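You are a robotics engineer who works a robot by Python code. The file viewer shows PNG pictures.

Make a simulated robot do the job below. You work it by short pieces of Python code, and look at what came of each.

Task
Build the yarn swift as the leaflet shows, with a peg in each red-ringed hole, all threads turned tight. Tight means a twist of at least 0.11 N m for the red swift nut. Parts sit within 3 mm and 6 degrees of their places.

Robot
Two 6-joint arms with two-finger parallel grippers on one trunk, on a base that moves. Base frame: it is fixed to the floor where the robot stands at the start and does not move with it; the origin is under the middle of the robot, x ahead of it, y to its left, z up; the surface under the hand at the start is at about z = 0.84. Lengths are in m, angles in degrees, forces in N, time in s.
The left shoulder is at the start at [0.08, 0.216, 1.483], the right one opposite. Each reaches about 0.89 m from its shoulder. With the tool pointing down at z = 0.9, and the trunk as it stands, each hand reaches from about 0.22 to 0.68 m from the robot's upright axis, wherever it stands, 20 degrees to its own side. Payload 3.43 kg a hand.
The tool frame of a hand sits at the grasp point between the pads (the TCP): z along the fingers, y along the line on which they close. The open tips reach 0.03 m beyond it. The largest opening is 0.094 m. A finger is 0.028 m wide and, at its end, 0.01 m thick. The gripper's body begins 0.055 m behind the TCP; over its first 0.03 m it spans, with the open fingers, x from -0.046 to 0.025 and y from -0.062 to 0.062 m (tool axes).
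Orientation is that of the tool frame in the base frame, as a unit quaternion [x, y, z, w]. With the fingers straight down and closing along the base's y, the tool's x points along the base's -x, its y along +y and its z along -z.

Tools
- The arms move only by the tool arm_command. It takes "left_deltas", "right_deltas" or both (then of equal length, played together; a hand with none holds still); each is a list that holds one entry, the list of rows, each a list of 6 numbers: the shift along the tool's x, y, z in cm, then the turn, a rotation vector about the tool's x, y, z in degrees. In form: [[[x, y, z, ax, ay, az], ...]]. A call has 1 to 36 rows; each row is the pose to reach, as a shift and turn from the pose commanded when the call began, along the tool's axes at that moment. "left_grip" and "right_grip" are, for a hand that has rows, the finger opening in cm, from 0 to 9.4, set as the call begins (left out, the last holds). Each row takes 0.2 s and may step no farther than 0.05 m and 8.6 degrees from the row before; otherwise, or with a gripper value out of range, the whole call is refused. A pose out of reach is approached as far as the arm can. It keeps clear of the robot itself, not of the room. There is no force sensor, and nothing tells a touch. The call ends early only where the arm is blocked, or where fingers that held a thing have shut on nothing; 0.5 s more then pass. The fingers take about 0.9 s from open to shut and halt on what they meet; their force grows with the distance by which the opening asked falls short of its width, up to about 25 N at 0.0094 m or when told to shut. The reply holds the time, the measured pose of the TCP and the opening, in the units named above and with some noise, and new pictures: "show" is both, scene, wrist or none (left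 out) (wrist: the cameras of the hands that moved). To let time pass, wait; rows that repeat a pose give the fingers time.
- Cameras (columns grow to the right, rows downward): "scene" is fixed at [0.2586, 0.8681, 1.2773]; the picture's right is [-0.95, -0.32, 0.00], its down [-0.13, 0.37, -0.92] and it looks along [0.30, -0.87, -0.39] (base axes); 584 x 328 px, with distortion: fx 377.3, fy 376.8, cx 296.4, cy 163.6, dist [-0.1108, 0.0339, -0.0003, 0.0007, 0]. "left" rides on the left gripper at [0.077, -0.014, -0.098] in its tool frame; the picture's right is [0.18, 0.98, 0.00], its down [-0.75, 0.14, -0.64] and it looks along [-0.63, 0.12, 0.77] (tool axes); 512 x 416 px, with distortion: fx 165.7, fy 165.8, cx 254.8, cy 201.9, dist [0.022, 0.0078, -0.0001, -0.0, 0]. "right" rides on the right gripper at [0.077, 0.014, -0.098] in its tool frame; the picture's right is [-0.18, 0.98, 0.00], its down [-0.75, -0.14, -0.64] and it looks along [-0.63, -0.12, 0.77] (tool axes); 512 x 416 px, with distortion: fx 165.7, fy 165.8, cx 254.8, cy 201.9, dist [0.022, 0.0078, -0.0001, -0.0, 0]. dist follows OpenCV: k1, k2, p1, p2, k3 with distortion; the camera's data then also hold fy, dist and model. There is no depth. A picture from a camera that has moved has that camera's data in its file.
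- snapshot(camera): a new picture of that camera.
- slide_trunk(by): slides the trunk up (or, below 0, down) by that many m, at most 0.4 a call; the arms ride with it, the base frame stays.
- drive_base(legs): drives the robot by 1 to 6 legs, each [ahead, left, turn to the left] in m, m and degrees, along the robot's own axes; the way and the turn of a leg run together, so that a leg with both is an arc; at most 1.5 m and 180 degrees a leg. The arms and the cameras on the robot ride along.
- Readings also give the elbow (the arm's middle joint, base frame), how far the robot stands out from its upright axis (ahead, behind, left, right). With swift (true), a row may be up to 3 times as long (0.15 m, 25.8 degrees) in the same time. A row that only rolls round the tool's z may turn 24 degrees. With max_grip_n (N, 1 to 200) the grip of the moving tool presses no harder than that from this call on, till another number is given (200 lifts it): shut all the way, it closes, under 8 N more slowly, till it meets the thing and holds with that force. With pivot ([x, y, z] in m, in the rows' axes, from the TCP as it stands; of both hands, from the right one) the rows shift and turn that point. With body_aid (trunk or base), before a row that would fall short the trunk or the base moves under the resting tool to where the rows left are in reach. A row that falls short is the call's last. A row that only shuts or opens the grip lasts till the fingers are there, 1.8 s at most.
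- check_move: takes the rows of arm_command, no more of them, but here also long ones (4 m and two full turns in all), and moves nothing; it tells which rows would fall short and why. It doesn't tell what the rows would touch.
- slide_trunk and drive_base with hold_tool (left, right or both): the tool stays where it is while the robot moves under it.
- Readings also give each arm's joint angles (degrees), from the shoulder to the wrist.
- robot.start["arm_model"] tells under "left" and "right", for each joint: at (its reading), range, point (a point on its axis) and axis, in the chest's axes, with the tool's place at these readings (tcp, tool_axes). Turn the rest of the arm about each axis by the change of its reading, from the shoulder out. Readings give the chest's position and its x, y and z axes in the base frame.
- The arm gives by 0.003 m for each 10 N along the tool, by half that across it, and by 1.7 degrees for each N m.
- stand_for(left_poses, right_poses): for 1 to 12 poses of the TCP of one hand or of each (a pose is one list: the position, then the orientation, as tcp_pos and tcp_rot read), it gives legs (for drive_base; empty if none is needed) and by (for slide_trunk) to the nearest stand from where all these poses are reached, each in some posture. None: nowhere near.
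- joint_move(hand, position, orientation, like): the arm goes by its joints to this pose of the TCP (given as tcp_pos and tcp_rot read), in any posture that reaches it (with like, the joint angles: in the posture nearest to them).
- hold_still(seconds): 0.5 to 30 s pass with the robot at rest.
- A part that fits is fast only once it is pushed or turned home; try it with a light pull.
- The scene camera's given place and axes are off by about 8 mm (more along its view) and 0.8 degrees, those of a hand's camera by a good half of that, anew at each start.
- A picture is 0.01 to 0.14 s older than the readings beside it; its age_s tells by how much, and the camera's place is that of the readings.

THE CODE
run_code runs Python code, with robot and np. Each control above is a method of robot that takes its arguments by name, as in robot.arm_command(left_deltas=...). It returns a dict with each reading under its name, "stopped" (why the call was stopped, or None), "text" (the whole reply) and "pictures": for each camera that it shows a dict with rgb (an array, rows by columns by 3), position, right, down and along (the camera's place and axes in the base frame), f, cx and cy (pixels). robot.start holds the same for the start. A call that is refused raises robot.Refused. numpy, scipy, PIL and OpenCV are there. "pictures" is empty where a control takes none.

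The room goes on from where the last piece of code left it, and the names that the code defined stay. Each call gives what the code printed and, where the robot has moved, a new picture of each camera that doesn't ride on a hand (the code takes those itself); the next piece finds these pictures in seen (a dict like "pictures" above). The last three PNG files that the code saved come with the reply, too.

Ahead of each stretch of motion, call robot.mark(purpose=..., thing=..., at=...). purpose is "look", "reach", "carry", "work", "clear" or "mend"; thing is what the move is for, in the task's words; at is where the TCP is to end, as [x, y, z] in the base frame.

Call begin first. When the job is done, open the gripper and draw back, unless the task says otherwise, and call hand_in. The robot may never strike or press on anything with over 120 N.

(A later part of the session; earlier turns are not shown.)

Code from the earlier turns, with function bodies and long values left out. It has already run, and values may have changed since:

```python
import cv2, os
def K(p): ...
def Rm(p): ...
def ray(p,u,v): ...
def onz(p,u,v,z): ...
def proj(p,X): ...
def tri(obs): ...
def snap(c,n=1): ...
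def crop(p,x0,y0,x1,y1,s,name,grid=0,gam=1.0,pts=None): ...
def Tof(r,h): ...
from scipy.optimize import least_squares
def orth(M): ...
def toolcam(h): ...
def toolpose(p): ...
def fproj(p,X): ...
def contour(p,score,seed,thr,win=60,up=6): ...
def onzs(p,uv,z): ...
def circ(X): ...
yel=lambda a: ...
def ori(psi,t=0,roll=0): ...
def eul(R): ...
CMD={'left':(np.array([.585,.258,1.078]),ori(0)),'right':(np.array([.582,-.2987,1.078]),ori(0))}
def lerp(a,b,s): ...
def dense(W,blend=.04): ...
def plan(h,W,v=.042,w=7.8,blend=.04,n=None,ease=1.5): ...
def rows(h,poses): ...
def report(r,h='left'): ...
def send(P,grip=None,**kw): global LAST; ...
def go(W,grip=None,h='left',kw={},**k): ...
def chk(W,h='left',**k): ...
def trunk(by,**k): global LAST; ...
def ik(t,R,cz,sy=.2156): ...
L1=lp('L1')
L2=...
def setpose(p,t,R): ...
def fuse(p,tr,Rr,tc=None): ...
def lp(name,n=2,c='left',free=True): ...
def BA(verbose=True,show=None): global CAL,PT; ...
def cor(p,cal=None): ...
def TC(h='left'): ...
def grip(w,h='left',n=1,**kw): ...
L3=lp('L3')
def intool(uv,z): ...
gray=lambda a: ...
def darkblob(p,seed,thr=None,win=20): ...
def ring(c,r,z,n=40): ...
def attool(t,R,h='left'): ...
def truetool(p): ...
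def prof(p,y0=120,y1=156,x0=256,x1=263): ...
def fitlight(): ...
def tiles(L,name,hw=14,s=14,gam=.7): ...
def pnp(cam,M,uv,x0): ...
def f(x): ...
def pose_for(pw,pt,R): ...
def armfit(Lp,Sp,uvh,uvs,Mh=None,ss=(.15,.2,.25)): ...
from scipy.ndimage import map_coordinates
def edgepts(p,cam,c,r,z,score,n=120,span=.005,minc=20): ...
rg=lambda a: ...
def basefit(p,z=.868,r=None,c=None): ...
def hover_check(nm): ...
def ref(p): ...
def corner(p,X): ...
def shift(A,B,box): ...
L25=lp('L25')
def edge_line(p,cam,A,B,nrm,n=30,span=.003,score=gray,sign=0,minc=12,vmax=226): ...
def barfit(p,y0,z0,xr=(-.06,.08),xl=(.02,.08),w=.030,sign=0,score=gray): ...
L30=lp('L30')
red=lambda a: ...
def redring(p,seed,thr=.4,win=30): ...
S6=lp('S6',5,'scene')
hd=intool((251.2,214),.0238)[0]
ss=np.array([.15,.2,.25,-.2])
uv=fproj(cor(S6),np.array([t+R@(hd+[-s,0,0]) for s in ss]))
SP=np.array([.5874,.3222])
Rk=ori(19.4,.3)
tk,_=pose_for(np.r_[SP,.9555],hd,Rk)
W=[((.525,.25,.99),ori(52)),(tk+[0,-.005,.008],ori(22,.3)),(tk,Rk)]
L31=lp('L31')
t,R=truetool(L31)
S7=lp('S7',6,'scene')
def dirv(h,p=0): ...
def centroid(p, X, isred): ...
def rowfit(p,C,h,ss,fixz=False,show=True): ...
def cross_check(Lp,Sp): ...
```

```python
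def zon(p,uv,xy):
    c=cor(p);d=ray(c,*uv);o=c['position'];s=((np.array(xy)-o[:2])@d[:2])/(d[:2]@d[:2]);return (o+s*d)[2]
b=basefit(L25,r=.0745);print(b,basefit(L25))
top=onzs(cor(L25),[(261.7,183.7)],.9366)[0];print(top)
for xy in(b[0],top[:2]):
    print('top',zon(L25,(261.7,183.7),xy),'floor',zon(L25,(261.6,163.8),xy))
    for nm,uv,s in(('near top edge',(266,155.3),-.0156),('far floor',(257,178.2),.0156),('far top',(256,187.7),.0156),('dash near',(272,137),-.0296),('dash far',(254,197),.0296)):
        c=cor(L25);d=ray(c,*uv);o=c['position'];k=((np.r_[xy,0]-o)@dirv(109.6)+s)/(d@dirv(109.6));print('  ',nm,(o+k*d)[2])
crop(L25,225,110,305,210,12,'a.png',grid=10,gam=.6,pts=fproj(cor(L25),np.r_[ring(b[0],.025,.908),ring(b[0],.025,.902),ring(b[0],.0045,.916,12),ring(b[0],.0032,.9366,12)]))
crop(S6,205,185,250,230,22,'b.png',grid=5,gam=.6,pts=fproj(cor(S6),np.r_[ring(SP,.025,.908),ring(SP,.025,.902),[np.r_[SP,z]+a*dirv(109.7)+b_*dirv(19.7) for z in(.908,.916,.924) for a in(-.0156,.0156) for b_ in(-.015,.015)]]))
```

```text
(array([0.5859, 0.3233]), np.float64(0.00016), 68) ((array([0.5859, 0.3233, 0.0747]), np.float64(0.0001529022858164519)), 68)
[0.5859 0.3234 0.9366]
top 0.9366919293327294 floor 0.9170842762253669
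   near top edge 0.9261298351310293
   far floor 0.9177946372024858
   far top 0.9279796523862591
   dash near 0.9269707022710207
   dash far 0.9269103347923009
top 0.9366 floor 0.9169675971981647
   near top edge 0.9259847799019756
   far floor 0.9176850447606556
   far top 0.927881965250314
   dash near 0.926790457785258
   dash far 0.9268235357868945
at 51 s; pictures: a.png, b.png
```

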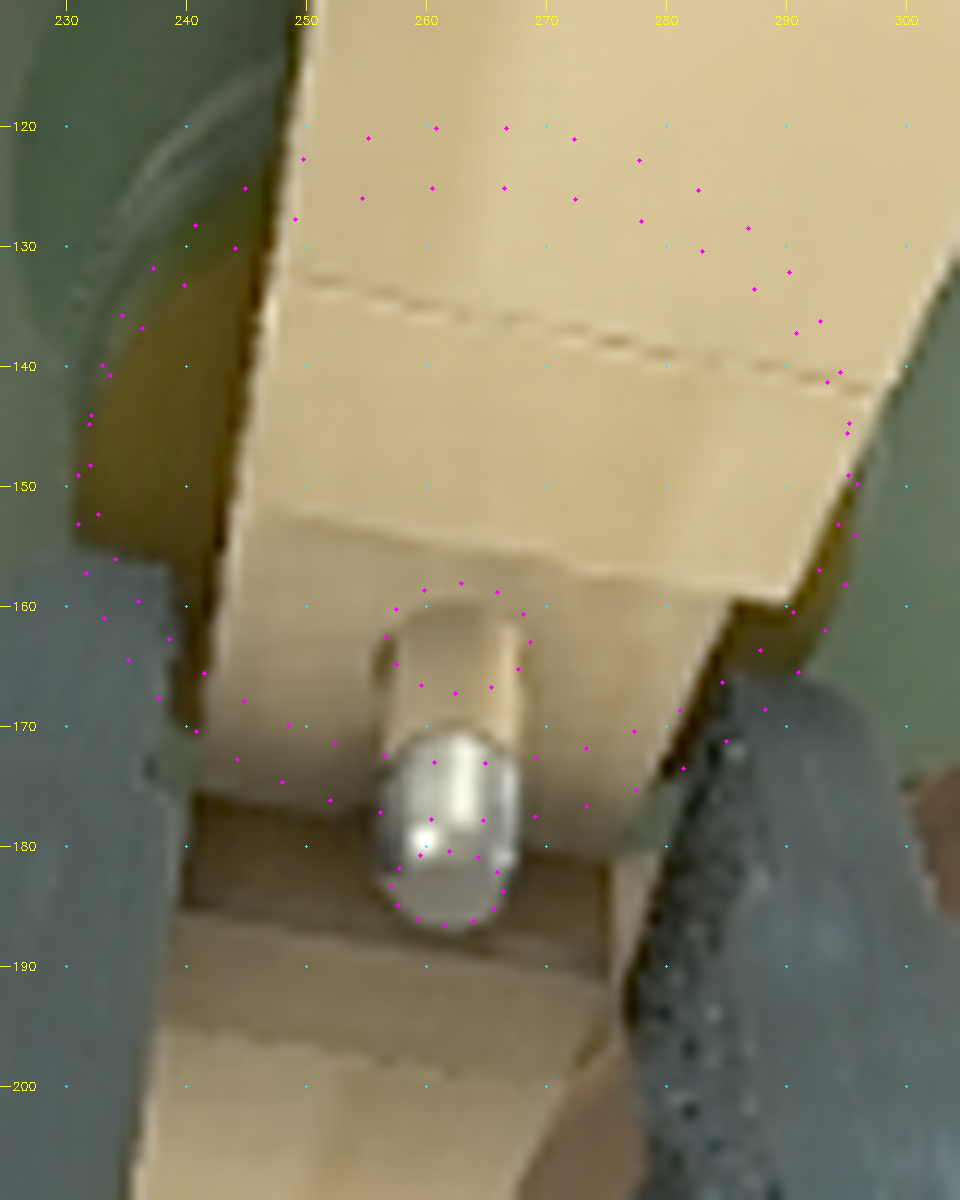

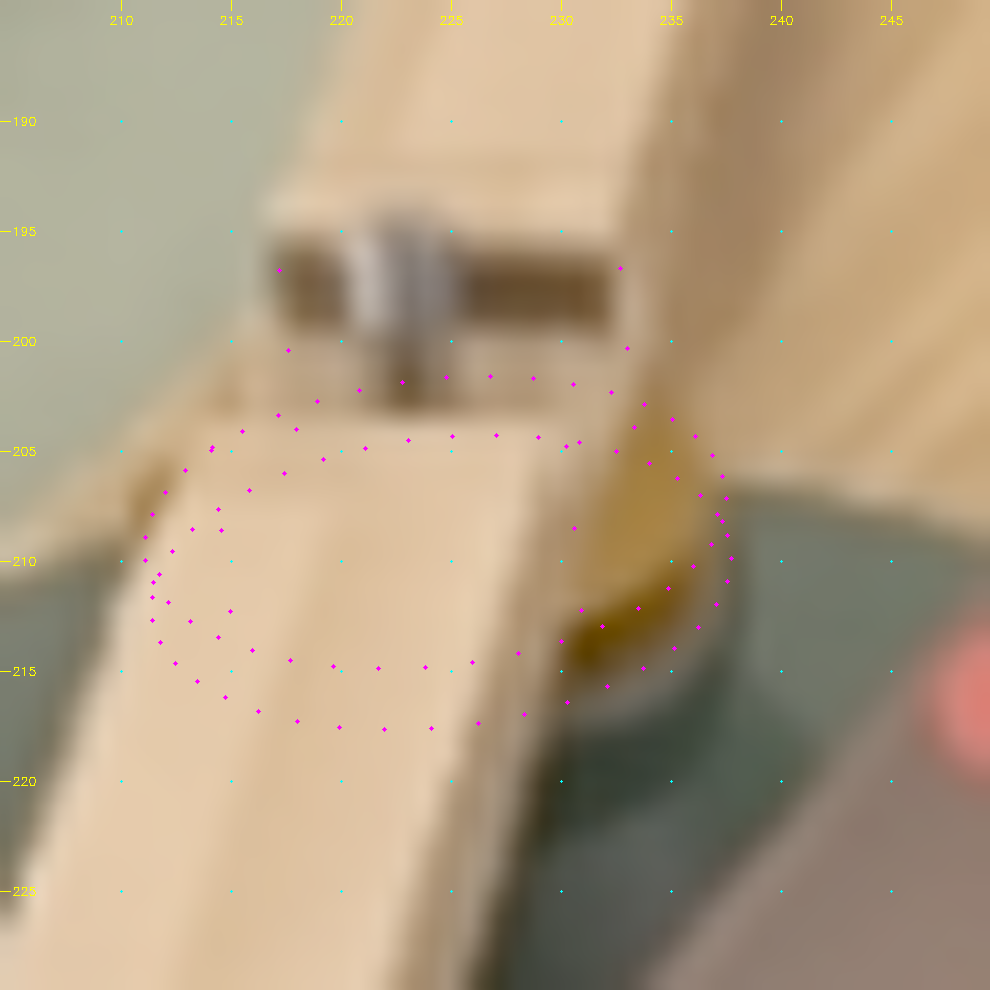

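```python
ua,uc=dirv(19.5),dirv(109.5)
Rk=ori(19.6,.3)
pk=pose_for(np.r_[SP,.9555]-.0007*ua+.0005*uc,hd,Rk)[0]
def rel(Lp):
    t,R=truetool(Lp);H=t+R@hd
    a=rowfit(Lp,np.r_[SP,.9265],109.6,[-.15,.15,.2,.25],show=False)
    o=a[:3]-H;print('dark hole',H,'light-dark along,across,z',(o@ua*1000).round(2),(o@uc*1000).round(2),(o[2]*1000).round(2),'light heading',a[3].round(2)); return o
r=go([(pk-[0,0,.004],Rk),(pk-[0,0,.0135],Rk)],v=.004,blend=0,ease=.8)
L32=lp('L32'); o=rel(L32); sh=shift(L31,L32,(244,200,262,226));print(sh)
T=[(L32,(251,214),None)]
if o[2]>-.017 and abs(sh[1])<.6:
    r=go([(pk-[0,0,.0185],Rk)],v=.003,blend=0,ease=.3)
    L33=lp('L33'); o=rel(L33); T.append((L33,(251,214),None))
tiles(T,'b.png',s=22,gam=.6)
S8=lp('S8',4,'scene');crop(S8,195,175,260,225,14,'a.png',grid=10,gam=.7)
```

```text
left t 52.0 tcp [0.5527 0.3093 0.9658] [19.34  0.47  0.04] err mm [ 1.7 -0.5  0.2] w 0.0296 q [11.2, 20.8, 0.0, 85.5, -0.1, -105.8, 8.3] chest 1.4446  
L32 cam-tool [0.5523 0.3097 0.9649] fused [0.552  0.3096 0.9654] [19.41  0.42  0.05]
dark hole [0.5876 0.3222 0.9419] light-dark along,across,z 0.76 1.12 -15.97 light heading 109.67
[ 0.2047 -0.3376  0.9983  4.4096]
left t 52.7 tcp [0.5512 0.3083 0.962 ] [19.34  0.47  0.04] err mm [ 0.2 -1.5  1.4] w 0.0296 q [11.2, 20.7, 0.0, 84.8, -0.1, -104.9, 8.3] chest 1.4446  
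L33 cam-tool [0.5503 0.308  0.9602] fused [0.5508 0.3087 0.9609] [19.4   0.44  0.04]
dark hole [0.5865 0.3213 0.9374] light-dark along,across,z 1.06 0.92 -10.44 light heading 109.66
at 53 s; pictures: scene, b.png, a.png
```

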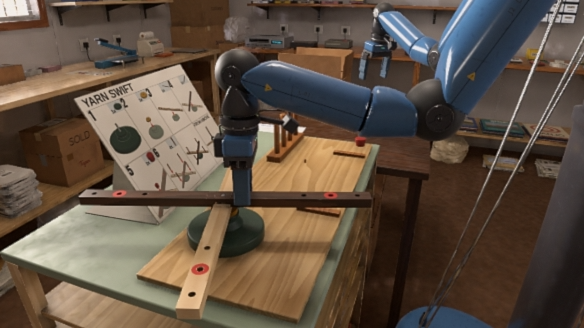

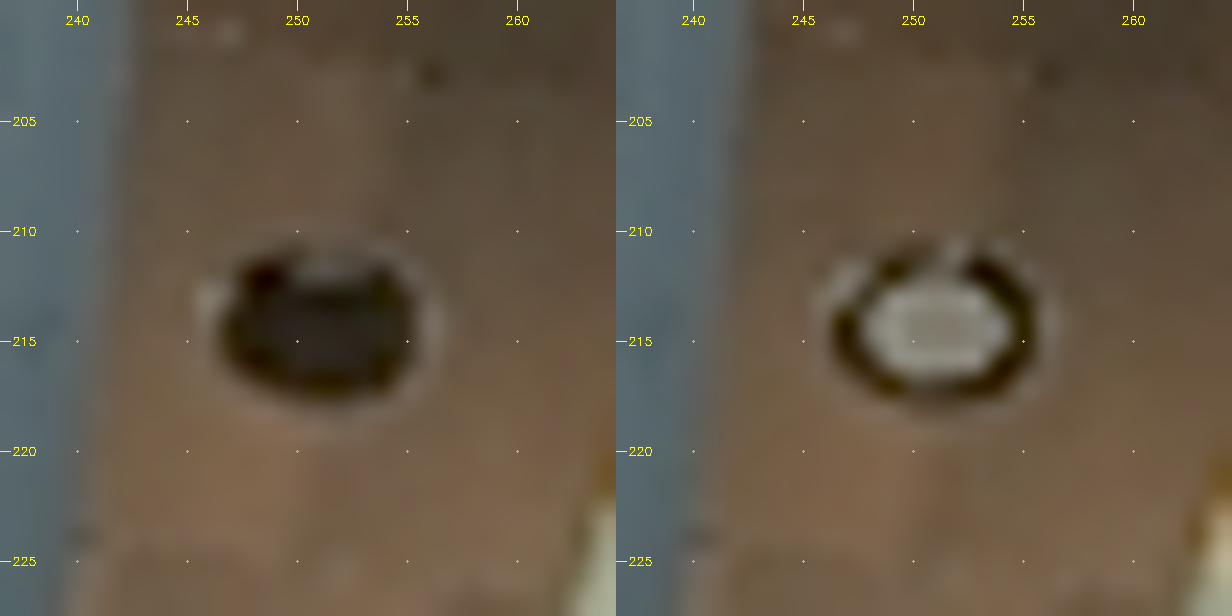

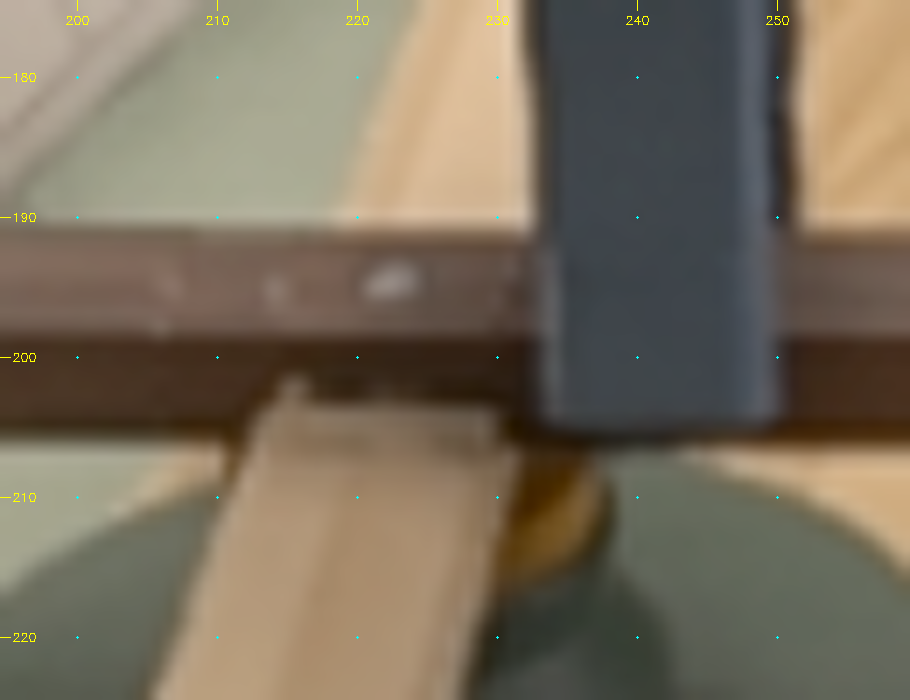

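```python
pk=pk+.0003*ua
r=go([(pk-[0,0,.0222],Rk)],v=.002,blend=0,ease=.1)
L34=lp('L34',free=False); o=rel(L34); T=[(L34,(251,214),None)]
if o[2]>-.0077:
    r=go([(pk-[0,0,.0295],Rk)],v=.003,blend=0,ease=.3)
    L35=lp('L35',free=False); o=rel(L35); T.append((L35,(251,214),None))
tiles(T,'b.png',s=22,gam=.6)
S8=lp('S8',4,'scene');crop(S8,195,175,260,225,14,'a.png',grid=10,gam=.7)
```

```text
left t 53.3 tcp [0.5527 0.309  0.9587] [19.34  0.47  0.04] err mm [ 1.4 -0.9  1.8] w 0.0296 q [11.2, 20.6, 0.0, 84.3, -0.1, -104.4, 8.3] chest 1.4447  
L34 cam-tool [0.5517 0.3095 0.9578] fused [0.5522 0.3092 0.9582] [19.42  0.43  0.04]
dark hole [0.5878 0.3218 0.9347] light-dark along,across,z 0.72 1.39 -7.84 light heading 109.63
at 53 s; pictures: scene, b.png, a.png
```

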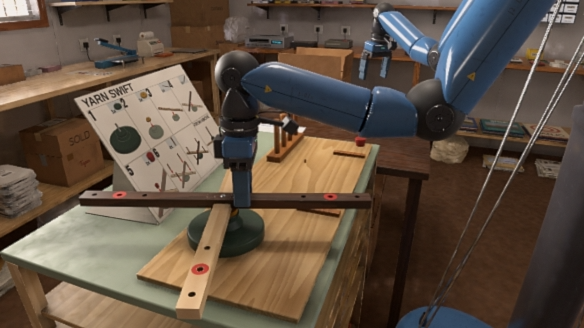

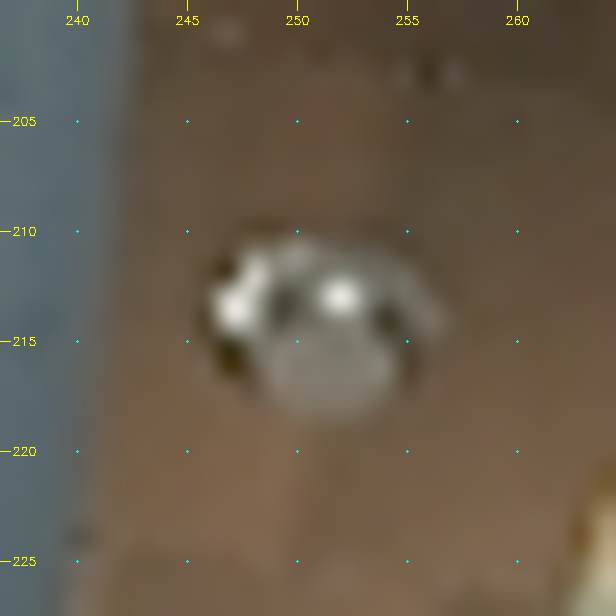

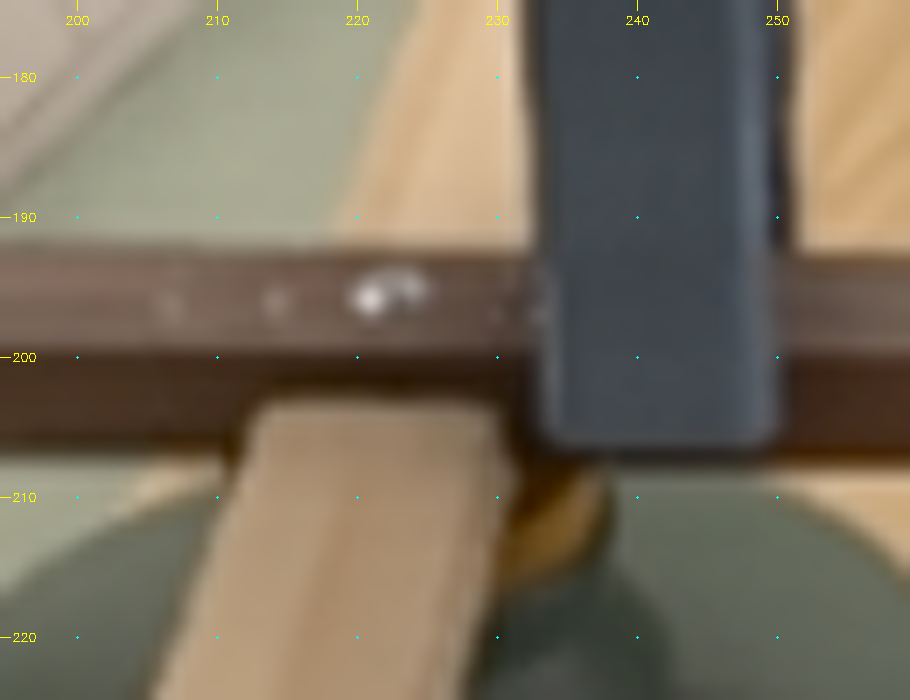

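```python
pk=pk+.0002*uc
r=go([(pk-[0,0,.0242],Rk)],v=.003,blend=0,ease=.1)
L35=lp('L35',free=False); o=rel(L35); T=[(L35,(251,214),None)]
if o[2]>-.0068:
    r=go([(pk-[0,0,.0305],Rk)],v=.003,blend=0,ease=.3)
    L36=lp('L36',free=False); o=rel(L36); T.append((L36,(251,216),None))
tiles(T,'b.png',s=22,gam=.6)
S8=lp('S8',4,'scene');crop(S8,195,175,260,225,14,'a.png',grid=10,gam=.7)
rowfit(S8,np.r_[SP,.9265-o[2]],19.6,[-.25,-.2,-.15,.15,.2,.25])
```

```text
left t 53.8 tcp [0.5522 0.3105 0.9551] [19.34  0.47  0.04] err mm [0.9 0.4 0.2] w 0.0296 q [11.2, 20.6, 0.0, 83.7, -0.1, -103.8, 8.3] chest 1.4446  
L35 cam-tool [0.5528 0.3092 0.9539] fused [0.5525 0.3099 0.9545] [19.43  0.41  0.03]
dark hole [0.5881 0.3224 0.931 ] light-dark along,across,z 0.72 0.84 -4.5 light heading 109.6
left t 54.7 tcp [0.5515 0.3081 0.9517] [19.34  0.58  0.02] err mm [ 0.2 -2.   3.1] w 0.0296 q [11.2, 20.5, 0.0, 83.1, -0.1, -103.0, 8.3] chest 1.4431  
L36 cam-tool [0.5513 0.3083 0.9502] fused [0.5514 0.3082 0.951 ] [19.38  0.55  0.01]
dark hole [0.5871 0.3208 0.9275] light-dark along,across,z 0.93 1.09 -0.23 light heading 109.43
  row [ 0.5856  0.3226  0.9261 22.6545  1.8965] res [-0.6 -0.6  0.1 -0.1  0.9  0.  -0.2  1.9 -1.2  2.1  1.2 -3.4]
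at 55 s; pictures: scene, b.png, a.png
```

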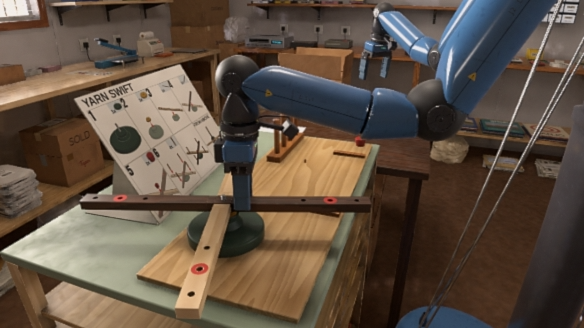

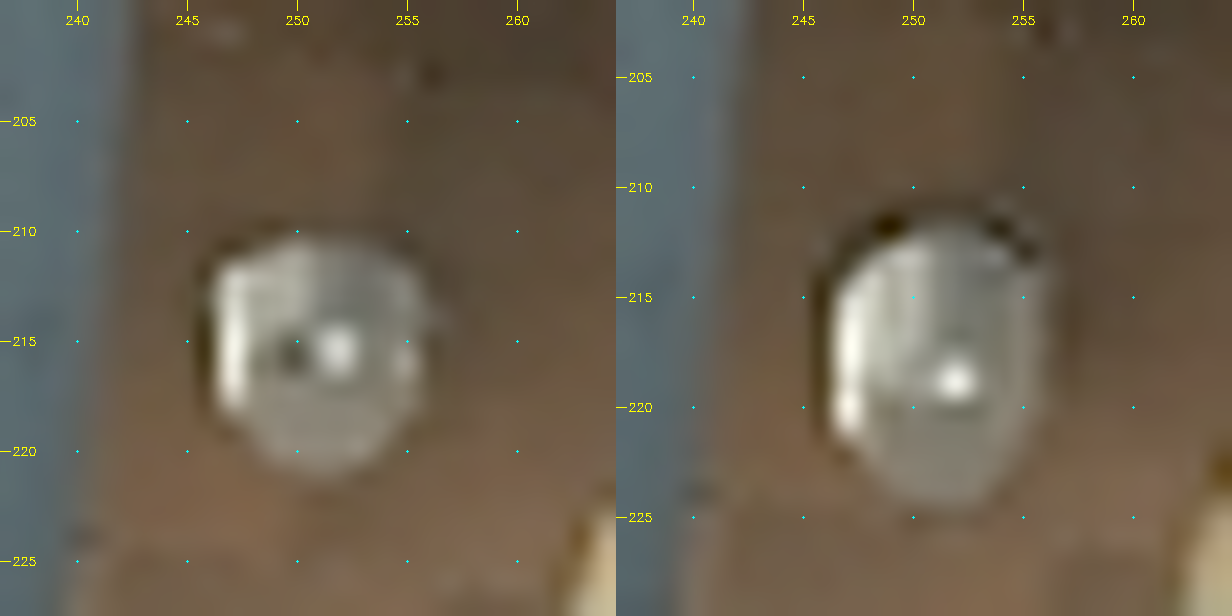

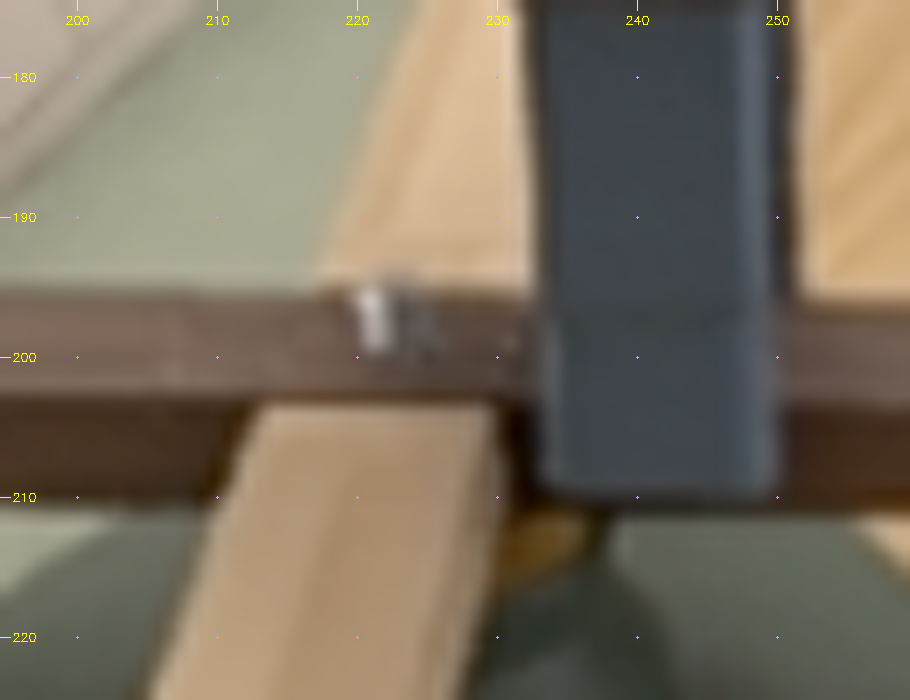

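```python
V2=np.array([(118.5,107.5),(126,102.5),(138,104),(149,112),(156,123),(156,134),(150,139.5),(139,138),(127,130),(119.5,119)])
for z in(.868,.872,.876):
    X=onzs(cor(L2),V2,z);c=circ(X)[0];print(z,c,fproj(cor(S8),np.r_[c[:2],z]),np.degrees(np.arctan2(X[:,1]-c[1],X[:,0]-c[0])).round()%36)
tiles([(L2,(141,119),None),(S8,(360,141),None),(L1,(171,105),None)],'a.png',hw=28,s=9,gam=.7)
crop(L3,0,60,200,240,5,'b.png',grid=10,gam=.7)
```

```text
0.868 [ 0.4325 -0.2595  0.0167] [[360.2497 138.3659]] [11. 14. 14. 17. 18. 15. 16. 15. 11. 12.]
0.872 [ 0.4331 -0.2569  0.0163] [[359.9773 137.4212]] [11. 14. 14. 17. 18. 15. 16. 15. 11. 12.]
0.876 [ 0.4338 -0.2542  0.0159] [[359.7031 136.4706]] [11. 14. 14. 17. 18. 15. 16. 15. 11. 12.]
at 55 s; pictures: a.png, b.png
```

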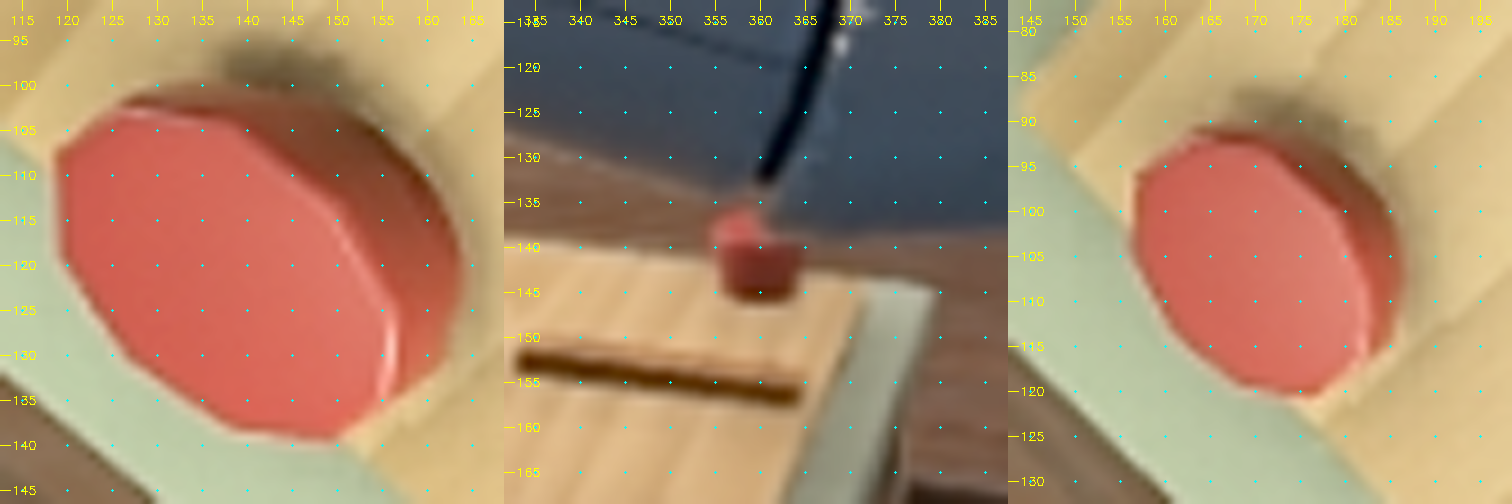

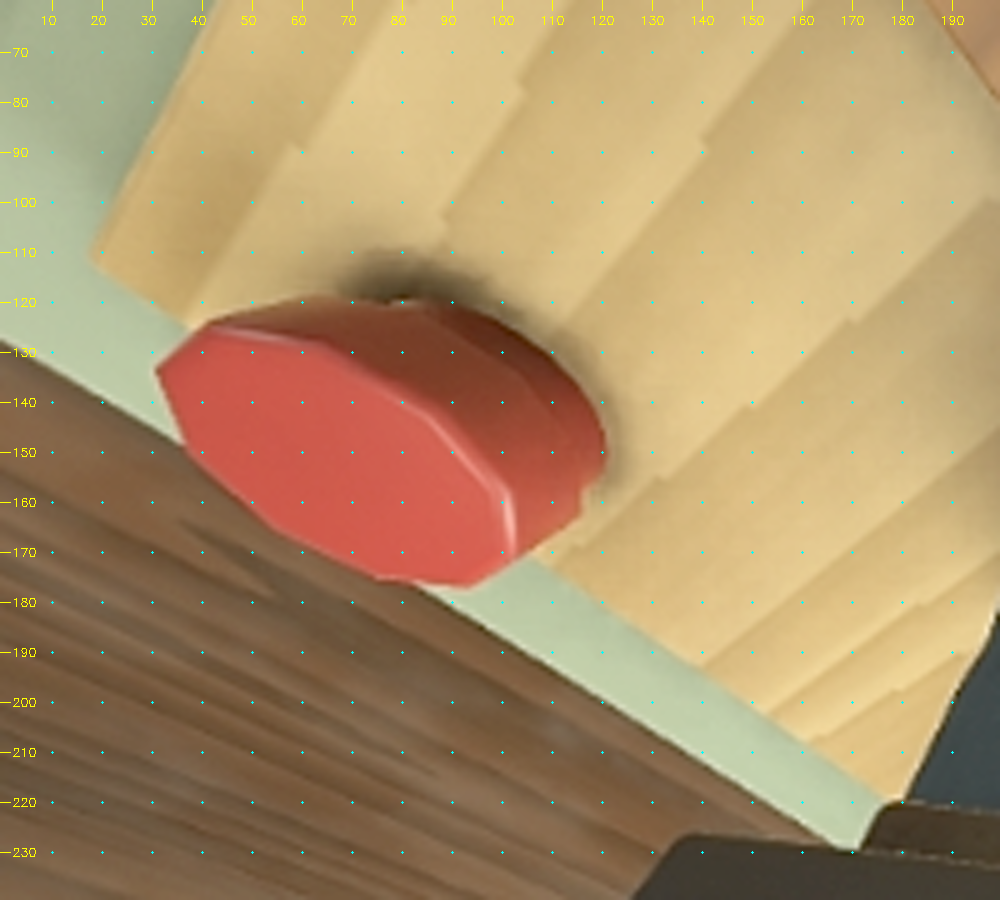

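```python
pr=CMD['left'][0]+[0,0,.002]
robot.mark(purpose='clear',thing='dark arm',at=list(pr+[0,0,.035]))
r=send({'left':[(pr,Rk)]*2},grip=.048)
L37=lp('L37')
Rn=ori(86.5)
robot.mark(purpose='reach',thing='red swift nut',at=[.4328,-.258,.884])
W=[(pr+[0,0,.04],Rk),((.53,.03,.985),ori(52)),((.4328,-.258,.96),Rn)]
chk(W,blend=.02)
r=go(W,blend=.02)
if not r['stopped']:
    L38=lp('L38');trunk(-.04);L39=lp('L39')
    crop(L39,200,110,320,210,9,'a.png',grid=10,gam=.7,pts=fproj(cor(L39),ring((.4328,-.258),.0165,.87,20)))
S9=lp('S9',5,'scene');crop(S9,195,175,260,225,14,'b.png',grid=10,gam=.7)
rowfit(S9,np.r_[SP,.9265],19.6,[-.25,-.2,-.15,.15,.2,.25]);rowfit(S9,np.r_[SP,.9265],109.6,[-.25,-.2,-.15,.15,.2,.25])
```

```text
left t 55.5 tcp [0.5519 0.3081 0.9513] [19.45  0.36  0.05] err mm [ 0.6 -2.   0.7] w 0.048 q [11.2, 20.6, 0.0, 82.9, 0.0, -103.1, 8.3] chest 1.443  
L37 cam-tool [0.5513 0.3085 0.9497] fused [0.5515 0.3089 0.9505] [19.5  0.3  0. ]
every row is in reach
left t 59.5 tcp [ 0.4324 -0.2589  0.9608] [86.51 -0.    0.  ] err mm [-0.4 -0.9  0.8] w 0.048 q [-53.5, 43.0, 0.0, 46.8, -0.1, -89.8, 140.0] chest 1.4439  
L38 cam-tool [ 0.4317 -0.2599  0.9593] fused [ 0.4323 -0.2589  0.96  ] [86.5  -0.08 -0.08]
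left t 60.6 tcp [ 0.4321 -0.2597  0.921 ] [86.44  0.08 -0.08] err mm [-0.7 -1.7  1. ] w 0.048 q [-53.4, 42.9, 0.0, 47.2, -0.1, -90.1, 139.9] chest 1.4032  
right t 60.6 tcp [ 0.4506 -0.5694  0.9994] [-40.11   8.16   0.05] err mm [0.6 0.6 1.4] w 0.094 q [43.9, 24.6, 0.0, 92.8, 0.6, -109.3, -3.7] chest 1.4032  
L39 cam-tool [ 0.4329 -0.258   0.9202] fused [ 0.4326 -0.2586  0.9204] [86.43  0.   -0.15]
  row [ 0.5871  0.3243  0.9286 19.4636  0.6929] res [ 0.1 -0.1 -0.1  0.1  0.  -0.1  0.1  0.2 -0.1 -0.1  0.  -0. ]
  row [  0.5869   0.3246   0.9286 109.6598  -0.1756] res [ 0.  -0.  -0.   0.   0.   0.   0.  -0.1  0.   0.1 -0.  -0. ]
at 61 s; pictures: scene, a.png, b.png
```

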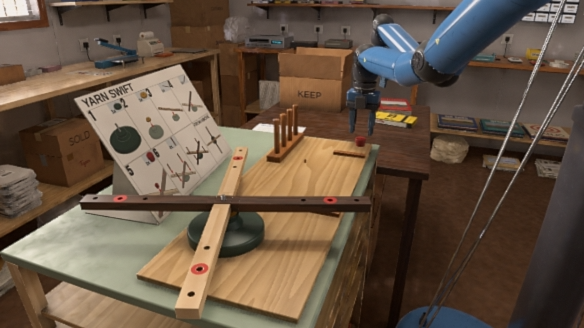

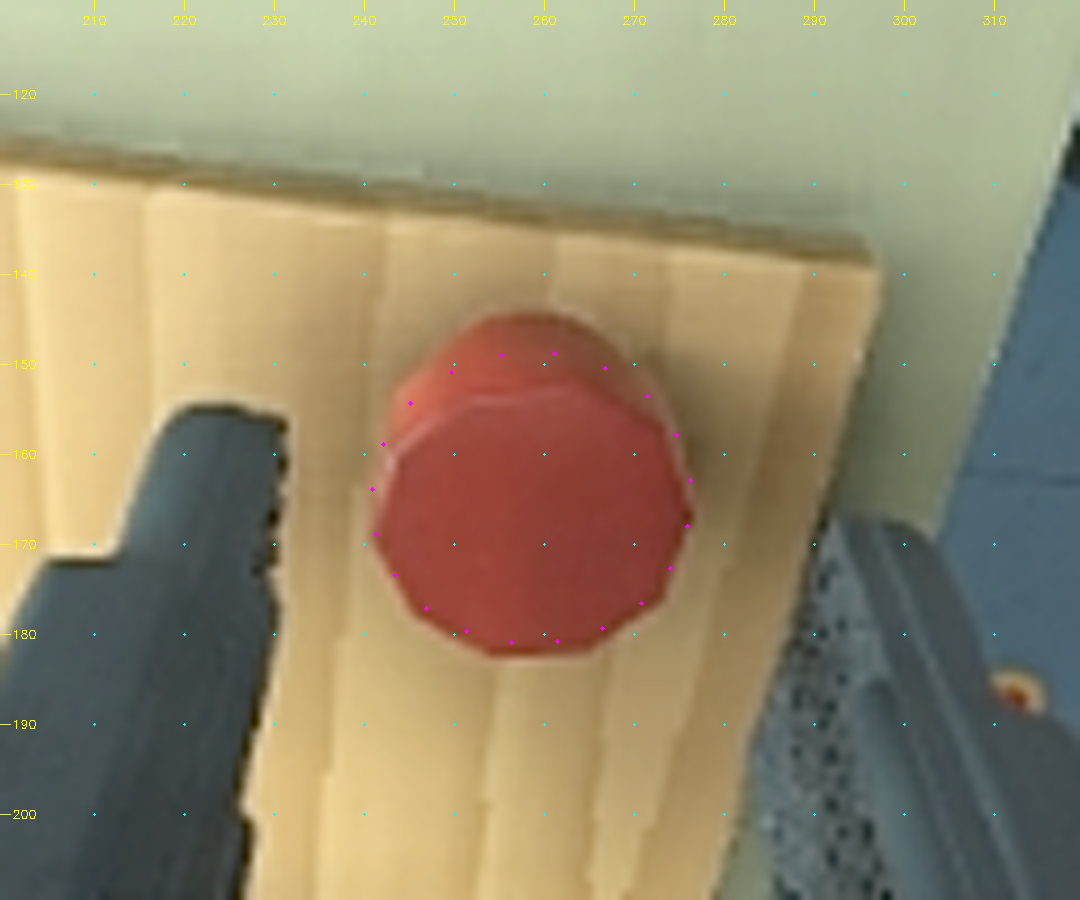

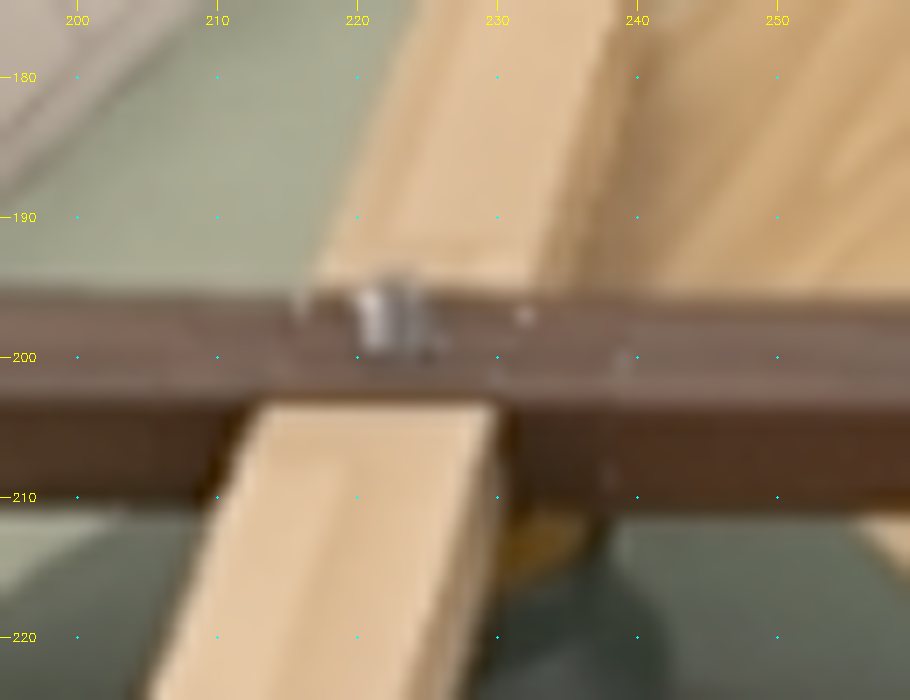

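```python
V39=np.array([(241,169.3),(244,160),(252,153.7),(263,152.2),(272.7,157.3),(276.5,167),(273.3,176.3),(264.5,182.3),(253.7,182.7),(245,178)])
V3=np.array([(30.5,134),(41,124.8),(62,127.5),(85.5,142.5),(101,158),(102.5,171),(93.5,177),(75,175.5),(54,164.5),(37,149.5)])
def f(x):
    res=[]
    for p,V in((L2,V2),(L3,V3),(L39,V39)):
        X=onzs(cor(p),V,x[2]);res+=list((np.linalg.norm(X[:,:2]-x[:2],axis=1)-x[3])*1000)
    return np.array(res)
s=least_squares(f,[.433,-.258,.872,.016],x_scale=.001);print(s.x,s.fun.round(1));nut=s.x
t,R=truetool(L39)
for z in(.871,.872,.873,.874):
    X=intool(V39,t[2]-z);c=circ(X)[0];print(z,c,(np.degrees(np.arctan2(X[:,1]-c[1],X[:,0]-c[0]))+18).round()%36-18,[circ(onzs(cor(p),V,z))[0][2].round(5) for p,V in((L2,V2),(L3,V3),(L39,V39))])
```

```text
[ 0.4328 -0.2567  0.8731  0.0162] [-0.1 -0.4  0.2  0.4  0.7  0.6  0.7 -0.4 -0.9 -0.7  0.3  0.1  0.2 -1.1  0.1  0.1  0.1  0.6  0.1  0.3 -0.1 -0.7 -0.6  0.2  0.6  0.5  0.1 -0.3 -0.5 -0.1]
0.871 [-0.0028  0.0007  0.0164] [5. 4. 2. 1. 1. 1. 1. 4. 7. 6.] [np.float64(0.01639), np.float64(0.0167), np.float64(0.01636)]
0.872 [-0.0023  0.0006  0.0162] [5. 4. 2. 1. 1. 1. 1. 4. 7. 6.] [np.float64(0.01629), np.float64(0.01653), np.float64(0.01625)]
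0.873 [-0.0017  0.0004  0.0161] [5. 4. 2. 1. 0. 1. 1. 4. 7. 6.] [np.float64(0.0162), np.float64(0.01637), np.float64(0.01613)]
0.874 [-0.0012  0.0003  0.016 ] [5. 4. 2. 1. 0. 1. 1. 4. 7. 6.] [np.float64(0.01611), np.float64(0.0162), np.float64(0.01601)]
at 61 s; pictures: none, as the robot has not moved
```

```python
gn=CMD['left'][0]+Rn@np.array([-.0016,.0004,0]);gn[2]=.886;Rn=ori(83.5)
robot.mark(purpose='reach',thing='red swift nut',at=list(gn))
r=go([(gn,Rn)],v=.016,ease=1)
L40=lp('L40')
r=grip(0,max_grip_n=9)
L41=lp('L41')
tiles([(p,(259,183),fproj(TC(),np.r_[ring((0,0),.0162,.013,10),ring((0,0),.014,.038,24)])) for p in(L40,L41)],'a.png',hw=34,s=11,gam=.7)
```

```text
left t 61.7 tcp [ 0.4321 -0.2594  0.8865] [83.84  0.17 -0.15] err mm [-0.4 -3.   0.5] w 0.048 q [-53.4, 44.6, 0.0, 37.7, -0.1, -82.4, 137.2] chest 1.4031  
L40 cam-tool [ 0.4329 -0.2577  0.8867] fused [ 0.4325 -0.2578  0.8864] [83.81  0.1  -0.11]
left t 63.9 tcp [ 0.4332 -0.2575  0.8858] [83.35  0.24  0.09] err mm [ 0.7 -1.1 -0.2] w 0.0329 q [-53.4, 44.8, 0.0, 37.3, -0.1, -82.2, 136.7] chest 1.4031  
L41 cam-tool [ 0.4331 -0.2577  0.8857] fused [ 0.4329 -0.2572  0.8858] [83.32  0.21  0.06]
at 64 s; pictures: scene, a.png
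```

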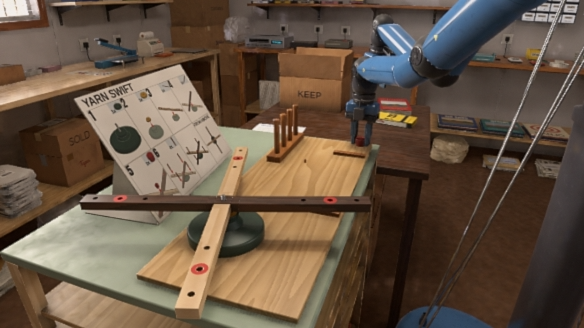

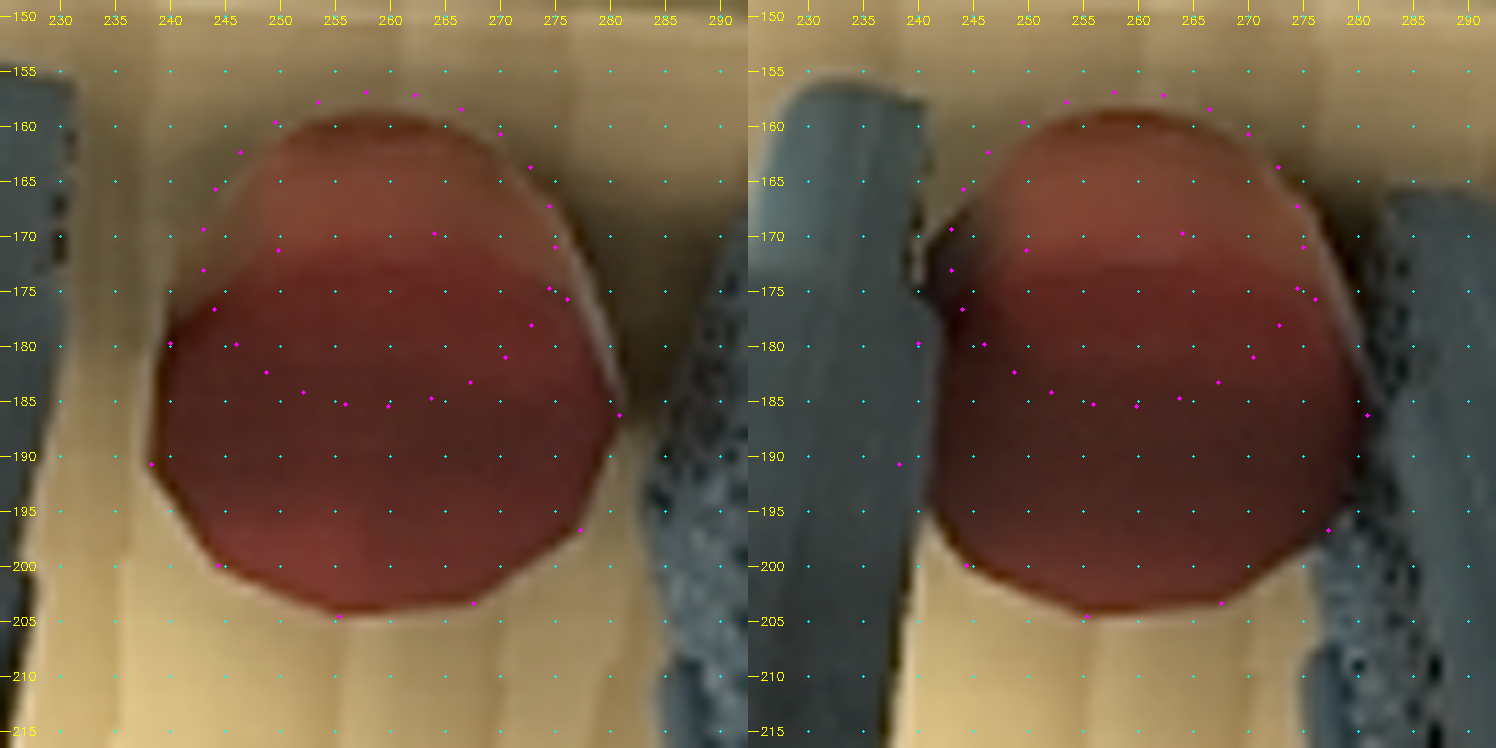

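```python
hn=np.array([-.0004,0,.038]); SP=np.array([.5875,.3222])
def npose(h,zb,dxy=(0,0)): return pose_for(np.r_[SP+dxy,zb],hn,ori(h))
W=[(gn+[0,0,.06],ori(92)),((.575,.02,.98),ori(130)),(npose(172,.952)[0]+[0,-.02,0],ori(172)),npose(175,.9405)]
robot.mark(purpose='carry',thing='red swift nut',at=list(W[-1][0]))
chk(W,blend=.05)
print([ik(*p,1.403)['q6'] for p in plan('left',W,blend=.05)])
r=go(W,blend=.05)
L42=lp('L42');crop(L42,0,0,512,260,3,'a.png',grid=20,gam=.7,pts=fproj(cor(L42),np.r_[ring(SP,.0745,.868,60),ring(SP,.004,.927,12)]))
S10=lp('S10',5,'scene');crop(S10,195,165,255,215,16,'b.png',grid=10,gam=.7)
```

```text
every row is in reach
[86, 94, 99, 102, 105, 106, 108, 109, 110, 110, 112, 113, 113, 114, 114, 114, 112, 111]
left t 68.0 tcp [0.5881 0.3223 0.9792] [174.84  -0.13   0.34] err mm [0.2 0.1 0.7] w 0.0329 q [12.0, 29.2, 0.0, 81.7, 0.3, -110.8, 163.0] chest 1.4031  
L42 cam-tool [0.5876 0.3222 0.9773] fused [0.5879 0.3222 0.9783] [174.82  -0.21   0.31]
at 68 s; pictures: scene, a.png, b.png
```

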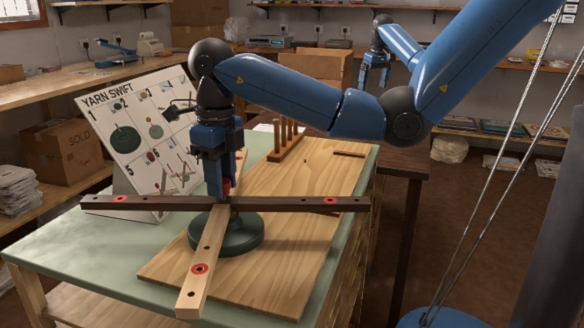

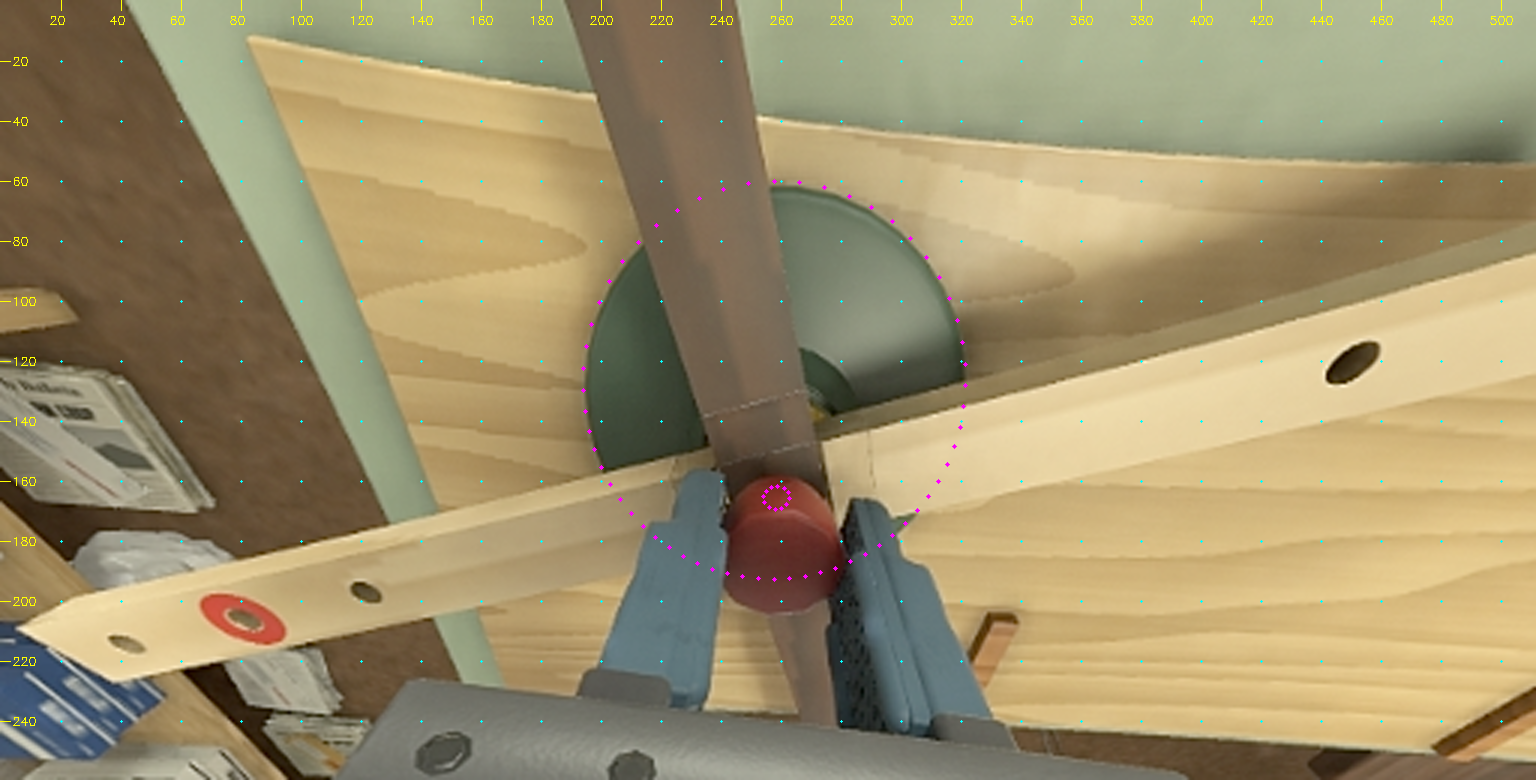

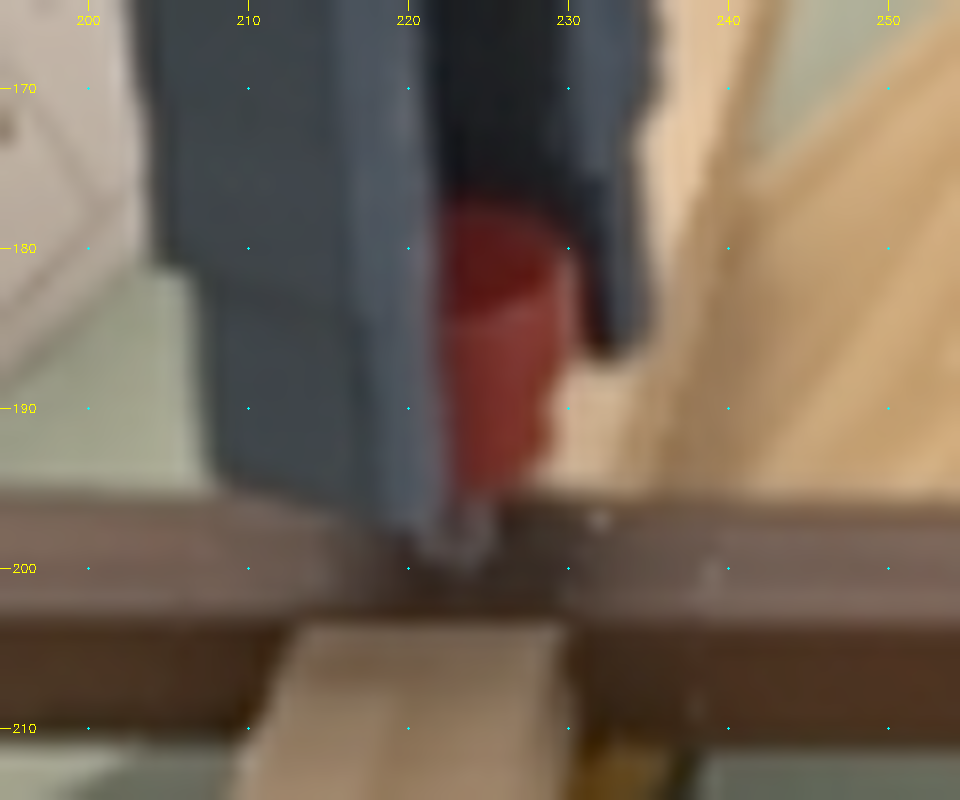

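```python
t,R=truetool(L42);print(t+R@hn,basefit(L42),basefit(L42,r=.0745))
rowfit(L42,np.r_[SP,.9265],109.6,[-.15,.15,.2,.25])
rowfit(L37,np.r_[SP,.9265],109.6,[-.15,.15,.2,.25])
tiles([(L42,(259,183),fproj(TC(),np.r_[ring(hn,.016,.013,10),ring(hn,.013,.038,24)])),(L37,(251,216),fproj(cor(L37),ring(SP,.0032,.9366,12)))],'a.png',hw=30,s=13,gam=.7)
```

```text
[0.5876 0.3221 0.9403] ((array([0.5866, 0.3217, 0.0746]), np.float64(0.00010663578196274595)), 48) (array([0.5867, 0.3217]), np.float64(0.00012), 48)
  row [  0.5865   0.3222   0.9271 109.6642  -0.1475] res [ 0.  -0.  -0.2  0.1  0.3 -0.2 -0.1  0.1]
  row [  0.5875   0.3226   0.9271 109.637    0.0499] res [-0.  -0.   0.4  0.1 -0.7 -0.1  0.3 -0. ]
at 68 s; pictures: a.png
```

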